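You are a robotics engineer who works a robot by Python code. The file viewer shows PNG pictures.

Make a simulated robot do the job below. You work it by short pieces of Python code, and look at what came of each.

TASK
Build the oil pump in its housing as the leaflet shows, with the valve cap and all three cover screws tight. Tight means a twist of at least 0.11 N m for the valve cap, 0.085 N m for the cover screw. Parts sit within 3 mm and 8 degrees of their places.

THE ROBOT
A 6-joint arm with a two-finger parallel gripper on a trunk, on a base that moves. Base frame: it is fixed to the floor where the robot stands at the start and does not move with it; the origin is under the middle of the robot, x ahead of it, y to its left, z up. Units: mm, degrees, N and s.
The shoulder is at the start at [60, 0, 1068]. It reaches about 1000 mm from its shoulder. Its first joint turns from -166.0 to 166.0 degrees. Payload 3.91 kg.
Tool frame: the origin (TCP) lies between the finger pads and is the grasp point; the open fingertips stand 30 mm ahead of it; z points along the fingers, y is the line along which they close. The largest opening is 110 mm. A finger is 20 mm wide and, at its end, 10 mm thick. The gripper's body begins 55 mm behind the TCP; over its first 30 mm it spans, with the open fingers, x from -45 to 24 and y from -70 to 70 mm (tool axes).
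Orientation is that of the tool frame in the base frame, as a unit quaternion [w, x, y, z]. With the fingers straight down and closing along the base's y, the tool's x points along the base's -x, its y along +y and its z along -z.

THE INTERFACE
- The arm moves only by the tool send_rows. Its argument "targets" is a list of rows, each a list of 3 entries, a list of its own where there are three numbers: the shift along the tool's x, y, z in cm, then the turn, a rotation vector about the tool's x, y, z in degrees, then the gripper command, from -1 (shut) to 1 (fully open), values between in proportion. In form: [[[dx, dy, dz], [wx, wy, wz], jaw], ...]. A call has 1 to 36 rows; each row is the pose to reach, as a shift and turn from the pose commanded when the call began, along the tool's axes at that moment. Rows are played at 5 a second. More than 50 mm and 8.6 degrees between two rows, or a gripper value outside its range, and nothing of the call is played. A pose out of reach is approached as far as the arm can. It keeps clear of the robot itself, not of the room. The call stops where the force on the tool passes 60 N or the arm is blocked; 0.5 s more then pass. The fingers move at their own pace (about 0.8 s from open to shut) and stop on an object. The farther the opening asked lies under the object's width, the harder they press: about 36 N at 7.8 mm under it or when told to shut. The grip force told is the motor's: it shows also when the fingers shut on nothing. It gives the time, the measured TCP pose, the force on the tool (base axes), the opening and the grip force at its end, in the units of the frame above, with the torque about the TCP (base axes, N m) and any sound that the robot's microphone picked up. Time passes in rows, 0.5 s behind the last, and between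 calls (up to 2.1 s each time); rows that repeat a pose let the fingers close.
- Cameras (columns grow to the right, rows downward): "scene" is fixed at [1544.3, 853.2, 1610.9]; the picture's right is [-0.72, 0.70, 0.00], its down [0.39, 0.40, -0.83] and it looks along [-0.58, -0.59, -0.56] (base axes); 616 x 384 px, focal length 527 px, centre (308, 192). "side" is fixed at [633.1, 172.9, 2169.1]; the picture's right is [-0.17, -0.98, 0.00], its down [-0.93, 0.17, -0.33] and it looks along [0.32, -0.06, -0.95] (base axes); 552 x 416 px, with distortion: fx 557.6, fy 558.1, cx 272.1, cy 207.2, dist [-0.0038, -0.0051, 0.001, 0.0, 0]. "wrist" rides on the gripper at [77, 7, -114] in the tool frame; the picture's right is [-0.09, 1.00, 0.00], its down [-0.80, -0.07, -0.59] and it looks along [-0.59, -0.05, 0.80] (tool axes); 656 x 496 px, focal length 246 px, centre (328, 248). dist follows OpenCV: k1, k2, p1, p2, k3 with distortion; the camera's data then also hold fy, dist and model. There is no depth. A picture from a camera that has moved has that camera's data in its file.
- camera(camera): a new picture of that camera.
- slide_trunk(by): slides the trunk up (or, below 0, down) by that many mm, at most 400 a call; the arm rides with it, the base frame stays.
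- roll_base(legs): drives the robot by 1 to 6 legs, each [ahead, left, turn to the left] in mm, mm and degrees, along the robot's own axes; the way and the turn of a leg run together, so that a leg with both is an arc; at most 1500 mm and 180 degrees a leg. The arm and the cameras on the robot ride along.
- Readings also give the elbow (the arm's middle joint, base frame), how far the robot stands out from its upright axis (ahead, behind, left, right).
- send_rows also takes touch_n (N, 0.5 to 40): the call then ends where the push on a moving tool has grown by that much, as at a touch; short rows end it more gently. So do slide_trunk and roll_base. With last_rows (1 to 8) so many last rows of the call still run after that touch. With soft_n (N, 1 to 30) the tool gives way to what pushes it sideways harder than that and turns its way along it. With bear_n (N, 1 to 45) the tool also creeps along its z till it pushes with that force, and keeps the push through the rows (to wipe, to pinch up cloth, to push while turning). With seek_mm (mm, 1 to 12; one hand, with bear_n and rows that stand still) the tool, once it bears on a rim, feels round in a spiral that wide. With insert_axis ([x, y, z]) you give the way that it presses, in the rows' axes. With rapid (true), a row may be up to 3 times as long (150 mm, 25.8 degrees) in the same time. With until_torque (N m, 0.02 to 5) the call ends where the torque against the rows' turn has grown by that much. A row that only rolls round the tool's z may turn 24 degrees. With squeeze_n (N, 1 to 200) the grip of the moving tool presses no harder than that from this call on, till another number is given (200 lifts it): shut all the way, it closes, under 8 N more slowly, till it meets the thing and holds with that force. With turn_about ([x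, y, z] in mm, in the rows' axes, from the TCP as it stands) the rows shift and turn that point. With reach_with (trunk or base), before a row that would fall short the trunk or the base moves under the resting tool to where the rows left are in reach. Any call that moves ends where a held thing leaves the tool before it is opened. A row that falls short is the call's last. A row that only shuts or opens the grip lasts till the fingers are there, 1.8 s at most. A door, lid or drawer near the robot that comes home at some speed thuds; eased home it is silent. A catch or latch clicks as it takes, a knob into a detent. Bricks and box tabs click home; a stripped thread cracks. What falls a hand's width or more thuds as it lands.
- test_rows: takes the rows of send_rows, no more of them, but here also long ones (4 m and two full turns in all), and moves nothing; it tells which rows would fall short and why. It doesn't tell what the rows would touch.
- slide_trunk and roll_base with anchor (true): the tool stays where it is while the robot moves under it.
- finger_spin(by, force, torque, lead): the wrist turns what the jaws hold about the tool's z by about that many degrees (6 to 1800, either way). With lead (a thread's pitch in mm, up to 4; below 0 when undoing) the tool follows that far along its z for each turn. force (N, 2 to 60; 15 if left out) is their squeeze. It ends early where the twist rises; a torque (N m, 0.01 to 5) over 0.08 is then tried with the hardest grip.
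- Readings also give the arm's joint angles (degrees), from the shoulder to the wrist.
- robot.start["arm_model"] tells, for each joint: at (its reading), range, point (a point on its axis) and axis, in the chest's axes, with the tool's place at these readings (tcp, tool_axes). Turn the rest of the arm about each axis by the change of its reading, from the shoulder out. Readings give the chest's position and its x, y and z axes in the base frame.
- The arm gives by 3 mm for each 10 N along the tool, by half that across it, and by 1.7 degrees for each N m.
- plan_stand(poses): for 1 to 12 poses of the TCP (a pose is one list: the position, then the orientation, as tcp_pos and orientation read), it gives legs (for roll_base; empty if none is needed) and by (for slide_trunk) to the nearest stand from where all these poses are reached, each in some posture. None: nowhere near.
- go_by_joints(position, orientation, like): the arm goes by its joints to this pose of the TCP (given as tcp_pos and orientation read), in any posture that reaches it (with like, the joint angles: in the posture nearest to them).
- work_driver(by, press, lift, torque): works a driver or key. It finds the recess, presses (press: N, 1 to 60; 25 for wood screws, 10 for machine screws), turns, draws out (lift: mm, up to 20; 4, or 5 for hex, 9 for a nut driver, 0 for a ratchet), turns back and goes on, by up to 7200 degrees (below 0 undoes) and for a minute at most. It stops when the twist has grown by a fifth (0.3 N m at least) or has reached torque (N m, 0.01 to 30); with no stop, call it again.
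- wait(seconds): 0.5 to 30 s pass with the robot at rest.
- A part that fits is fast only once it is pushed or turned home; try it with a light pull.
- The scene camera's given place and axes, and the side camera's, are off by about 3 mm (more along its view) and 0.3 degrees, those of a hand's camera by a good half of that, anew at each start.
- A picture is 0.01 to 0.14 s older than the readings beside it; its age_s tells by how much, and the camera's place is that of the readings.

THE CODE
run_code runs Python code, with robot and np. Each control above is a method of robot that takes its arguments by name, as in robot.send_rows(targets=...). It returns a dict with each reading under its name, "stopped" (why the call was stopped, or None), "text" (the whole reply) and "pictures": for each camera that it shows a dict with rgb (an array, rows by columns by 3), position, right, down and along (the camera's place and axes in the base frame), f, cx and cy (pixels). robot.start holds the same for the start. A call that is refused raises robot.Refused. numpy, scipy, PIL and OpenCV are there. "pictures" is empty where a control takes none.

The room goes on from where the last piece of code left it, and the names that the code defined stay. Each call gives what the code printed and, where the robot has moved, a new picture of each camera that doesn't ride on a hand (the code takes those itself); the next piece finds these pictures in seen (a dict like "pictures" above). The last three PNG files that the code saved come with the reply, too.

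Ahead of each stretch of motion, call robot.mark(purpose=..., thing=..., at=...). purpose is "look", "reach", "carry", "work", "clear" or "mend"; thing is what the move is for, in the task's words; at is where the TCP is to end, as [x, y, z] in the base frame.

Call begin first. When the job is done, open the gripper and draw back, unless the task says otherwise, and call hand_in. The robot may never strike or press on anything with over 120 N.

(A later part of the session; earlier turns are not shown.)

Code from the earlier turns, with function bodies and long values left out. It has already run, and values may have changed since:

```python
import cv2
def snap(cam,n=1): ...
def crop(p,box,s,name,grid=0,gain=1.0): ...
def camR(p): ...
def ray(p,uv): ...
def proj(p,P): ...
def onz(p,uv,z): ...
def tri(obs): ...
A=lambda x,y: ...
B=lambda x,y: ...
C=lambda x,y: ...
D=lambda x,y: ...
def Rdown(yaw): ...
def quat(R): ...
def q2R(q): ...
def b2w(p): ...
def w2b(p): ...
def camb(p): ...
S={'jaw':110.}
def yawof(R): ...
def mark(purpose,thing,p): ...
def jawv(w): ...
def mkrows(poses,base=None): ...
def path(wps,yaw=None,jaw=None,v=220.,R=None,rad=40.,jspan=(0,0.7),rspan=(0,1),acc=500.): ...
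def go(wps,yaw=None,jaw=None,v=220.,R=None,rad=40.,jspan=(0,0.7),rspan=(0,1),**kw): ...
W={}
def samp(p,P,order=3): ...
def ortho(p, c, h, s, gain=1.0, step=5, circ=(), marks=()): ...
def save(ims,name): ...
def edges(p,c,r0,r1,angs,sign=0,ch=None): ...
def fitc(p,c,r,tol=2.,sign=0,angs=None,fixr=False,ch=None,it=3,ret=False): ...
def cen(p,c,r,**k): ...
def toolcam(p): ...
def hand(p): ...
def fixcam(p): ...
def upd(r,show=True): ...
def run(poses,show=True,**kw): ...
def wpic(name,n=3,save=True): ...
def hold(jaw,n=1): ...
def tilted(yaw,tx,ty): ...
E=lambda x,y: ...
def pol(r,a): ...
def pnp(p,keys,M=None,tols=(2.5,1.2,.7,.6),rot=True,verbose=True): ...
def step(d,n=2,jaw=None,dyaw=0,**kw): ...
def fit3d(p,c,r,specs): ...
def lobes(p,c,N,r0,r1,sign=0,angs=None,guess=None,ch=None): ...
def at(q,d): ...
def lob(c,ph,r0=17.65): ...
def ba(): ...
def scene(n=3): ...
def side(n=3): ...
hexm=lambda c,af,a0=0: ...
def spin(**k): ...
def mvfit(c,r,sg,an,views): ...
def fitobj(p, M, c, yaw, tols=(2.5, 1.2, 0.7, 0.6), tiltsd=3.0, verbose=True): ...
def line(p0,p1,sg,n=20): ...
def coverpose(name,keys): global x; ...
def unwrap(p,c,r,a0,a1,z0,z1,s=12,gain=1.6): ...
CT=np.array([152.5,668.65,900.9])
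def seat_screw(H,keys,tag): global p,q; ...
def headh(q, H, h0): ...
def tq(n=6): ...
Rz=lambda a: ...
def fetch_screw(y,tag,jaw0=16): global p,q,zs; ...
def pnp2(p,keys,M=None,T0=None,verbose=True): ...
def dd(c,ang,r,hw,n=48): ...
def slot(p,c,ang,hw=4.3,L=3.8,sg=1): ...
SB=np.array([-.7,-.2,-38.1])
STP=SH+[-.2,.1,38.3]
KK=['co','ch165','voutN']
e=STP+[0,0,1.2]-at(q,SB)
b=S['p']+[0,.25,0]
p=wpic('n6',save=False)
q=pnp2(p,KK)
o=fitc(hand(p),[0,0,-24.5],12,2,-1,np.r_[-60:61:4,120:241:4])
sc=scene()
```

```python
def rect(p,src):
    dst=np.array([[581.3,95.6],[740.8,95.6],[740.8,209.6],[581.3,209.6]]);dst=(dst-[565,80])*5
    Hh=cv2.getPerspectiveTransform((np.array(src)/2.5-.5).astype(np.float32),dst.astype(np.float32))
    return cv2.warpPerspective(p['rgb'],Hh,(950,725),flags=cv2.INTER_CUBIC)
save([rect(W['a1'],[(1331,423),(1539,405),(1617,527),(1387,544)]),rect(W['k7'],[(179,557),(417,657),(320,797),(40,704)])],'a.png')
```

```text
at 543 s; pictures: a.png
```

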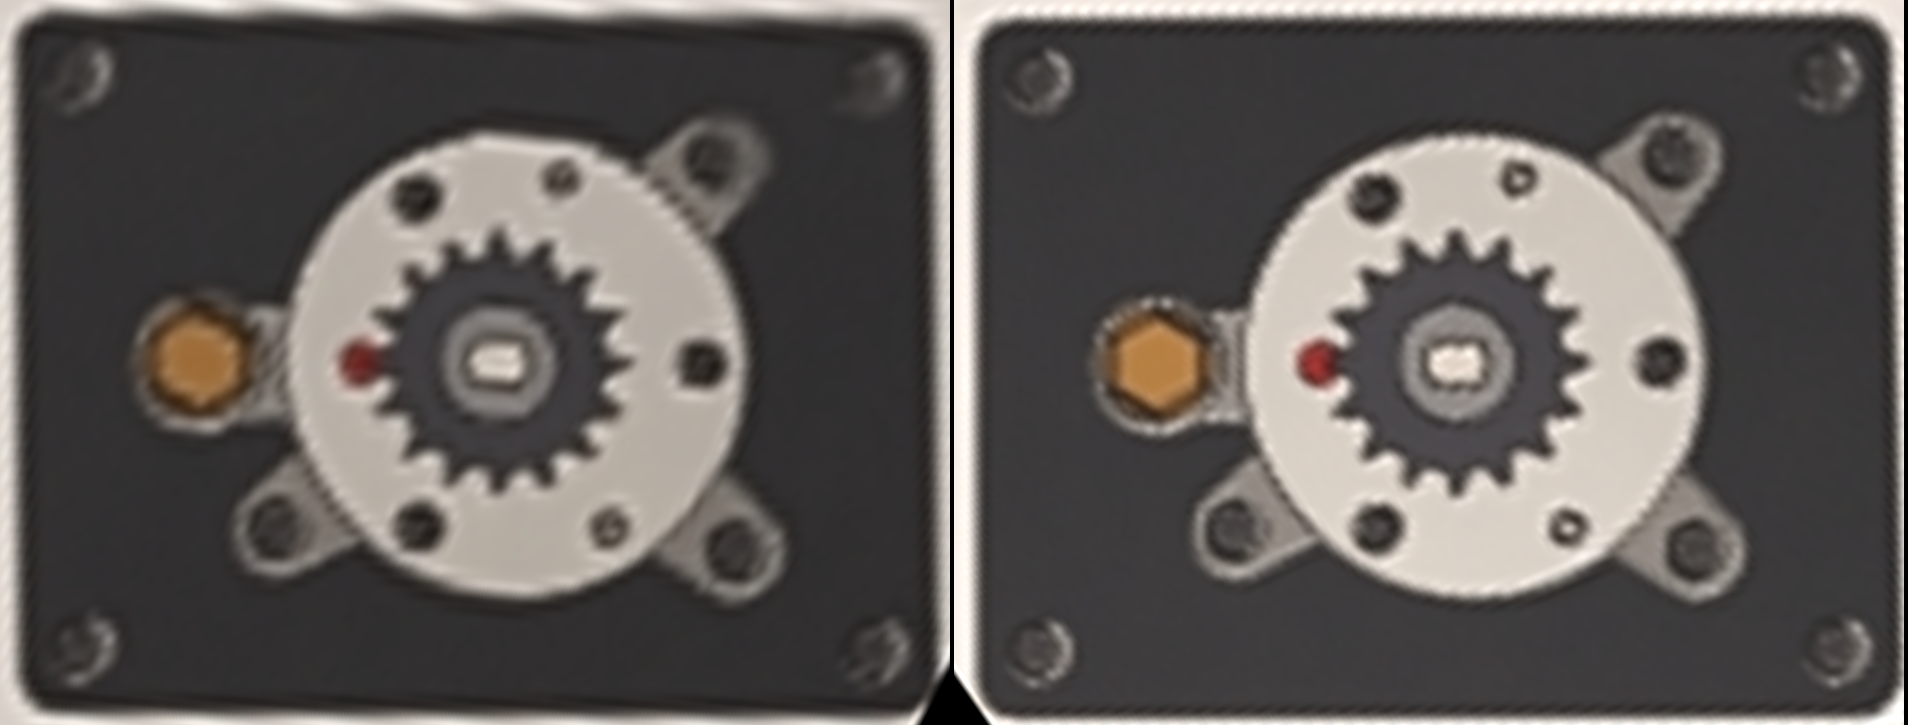

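```python
S['p']=q['T'].copy();ax=np.array([152.6,665.55,S['p'][2]+.2]);d=(S['p']-ax)*[.6,.6,0]
mark('work','sprocket',ax+Rz(-87)@d)
r=run([(ax+Rz(-a)@d,Rz(-a)@S['R'],0) for a in(3,7,12,18,25,33,41,49,57,65,73,80,85,87)],until_torque=0.1)
p=wpic('n7',save=False);q=pnp2(p,['co','ch165','ch30']);print(at(q,SB)-STP)
save([ortho(q,STP,14,24,1.2,marks=dd(STP,90,5.8,3.9)),ortho(q,CT,55,6.1)],'a.png')
```

```text
t 547.7 p [151.13 664.64 951.3 ] yaw -90.65 tilt [ 0.11 -0.03] F [-0.81  1.07  2.  ] T [0.02 0.07 0.05] w 22.8 gf 35.9 J [-38.8, 37.9, 0.0, 94.8, -0.1, 47.2, 129.0] stopped None
n7 camTCP [152.4  665.49 950.68] yaw -90.65 tilt [ 0.1  -0.07] cmd [152.63 665.05 952.15]
pnp d [ 0.4   0.13 -0.21  0.01  0.02 -0.03] TCP [152.94 665.51 951.65] tip [152.98 665.48 921.65] yaw -90.67 tilt [ 0.09 -0.06] {'co': (71, -0.02), 'ch165': (17, 0.14), 'ch30': (15, 0.04)}
[  0.4    0.58 -14.75]
at 548 s; pictures: scene, side, a.png
```

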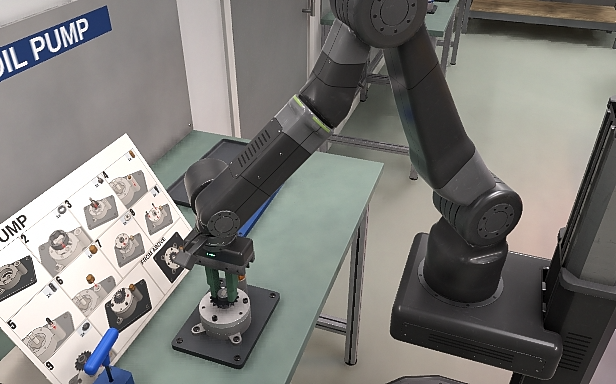

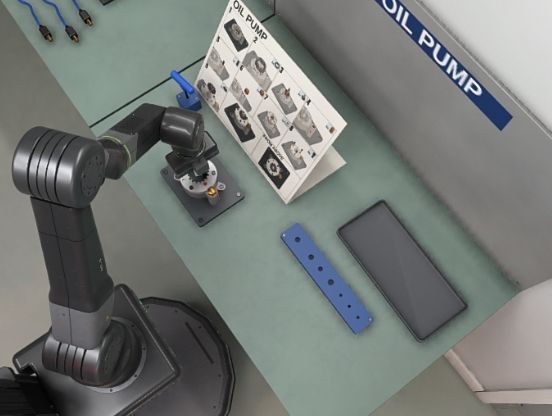

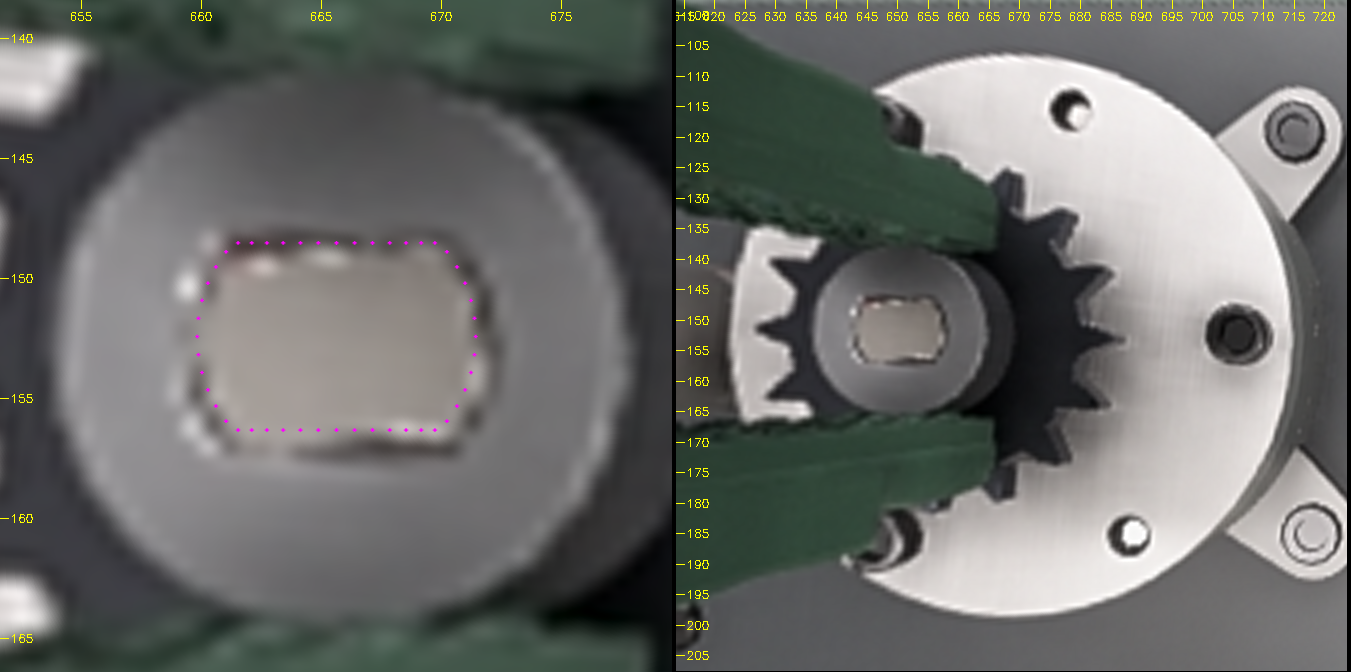

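```python
S['p']=q['T'].copy()
end=S['p']+[-30,-25,115]
mark('clear','oil pump',end)
run(hold(45,2)+path([S['p']+[0,0,50],end],jaw=45,v=180,rad=25))
p=wpic('z1',6,save=False);q=pnp2(p,['co','cred','ch165','ch30'])
save([ortho(q,CT,75,6)],'a.png')
sc=scene(6);crop(sc,(170,255,285,365),9,'c.png',gain=1.15)
```

```text
t 550.2 p [ 122.26  640.09 1065.2 ] yaw -90.76 tilt [ 0.31 -0.19] F [ 0.18 -0.09  0.7 ] T [-0.01 -0.    0.01] w 44.6 gf 0.0 J [-38.7, 22.9, 0.0, 94.9, -0.2, 62.1, 129.0] stopped None
z1 camTCP [ 122.15  638.98 1066.83] yaw -90.72 tilt [ 0.15 -0.11] cmd [ 122.94  640.51 1066.65]
pnp d [-0.37  0.41 -0.37  0.04 -0.01 -0.15] TCP [ 122.42  640.82 1066.21] tip [ 122.51  640.78 1036.21] yaw -90.88 tilt [ 0.16 -0.08] {'co': (85, -0.0), 'cred': (9, 0.16), 'ch165': (22, 0.09), 'ch30': (13, 0.08)}
at 550 s; pictures: scene, side, a.png, c.png
```

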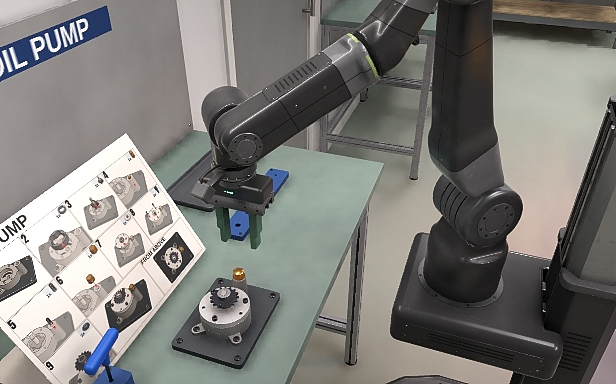

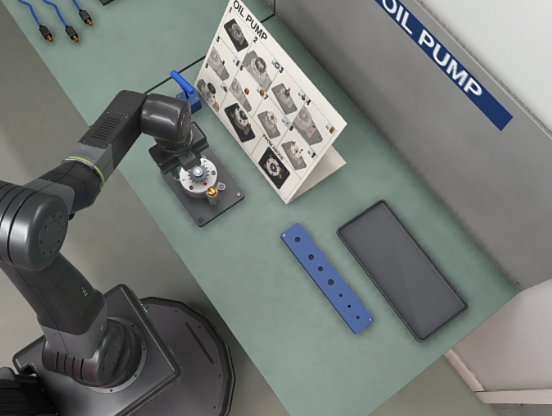

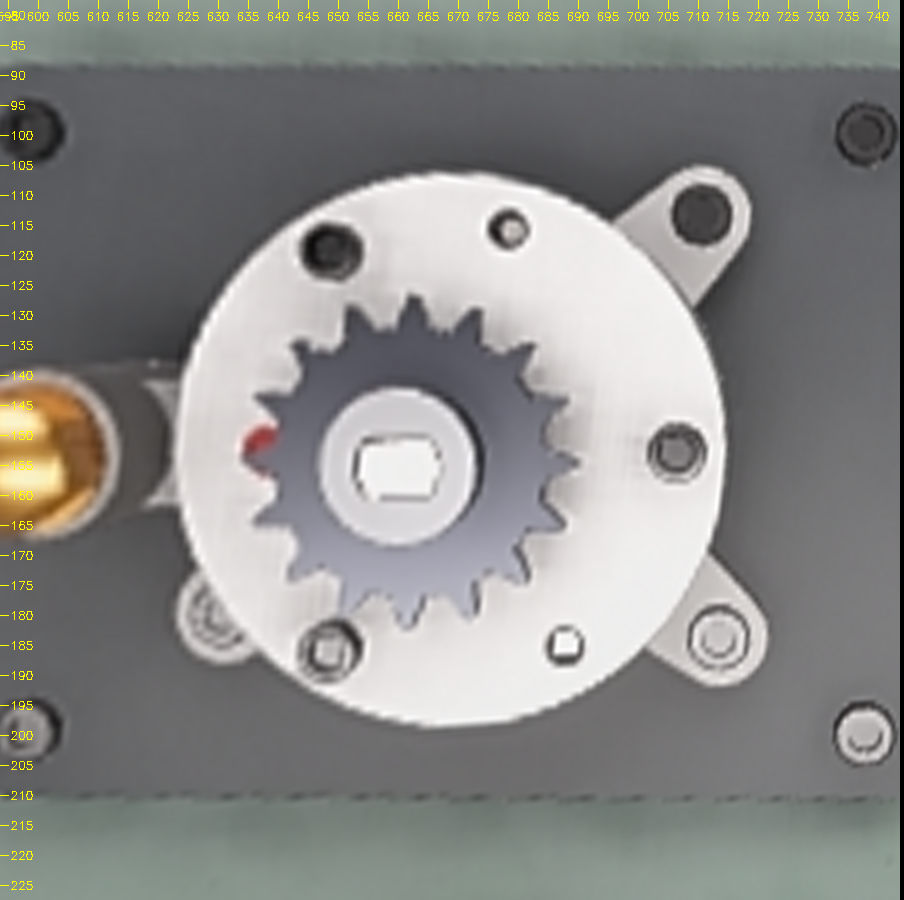

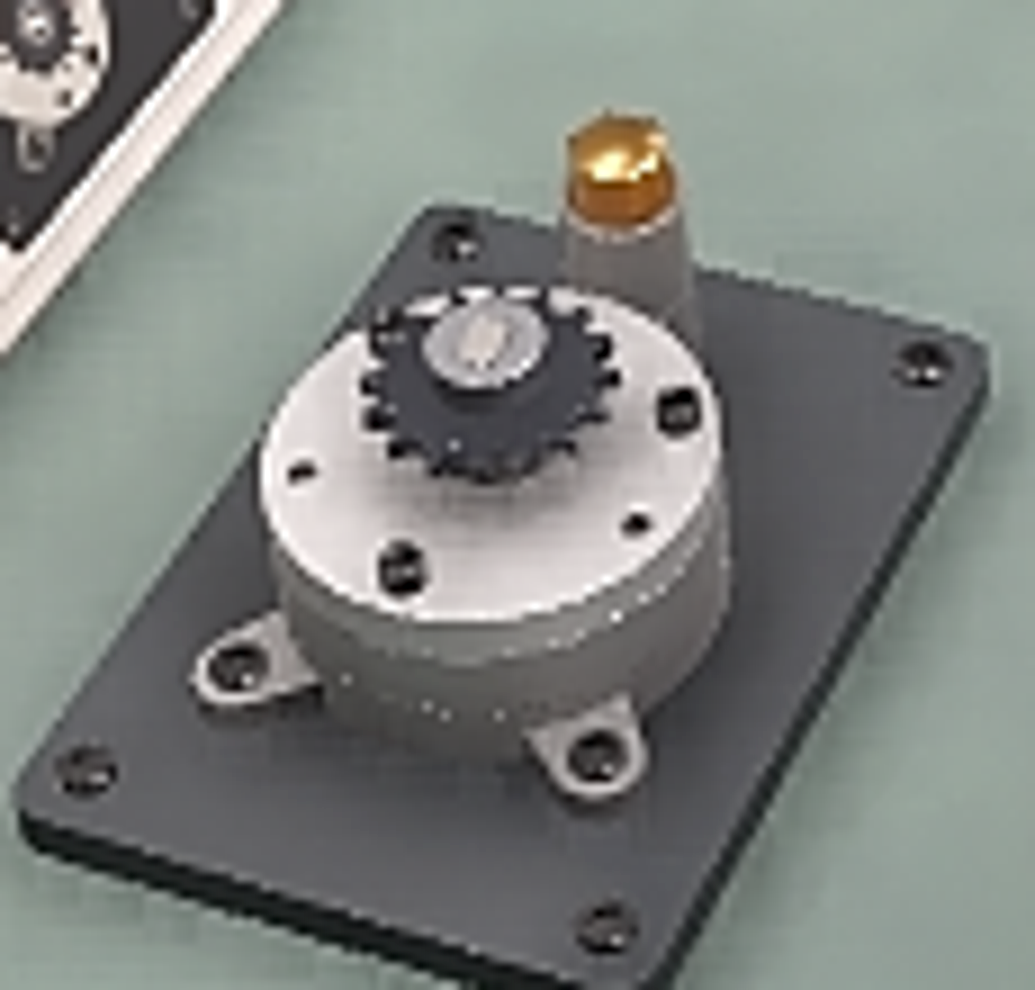

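Request:
hand_in()

```text
Handed in.
```

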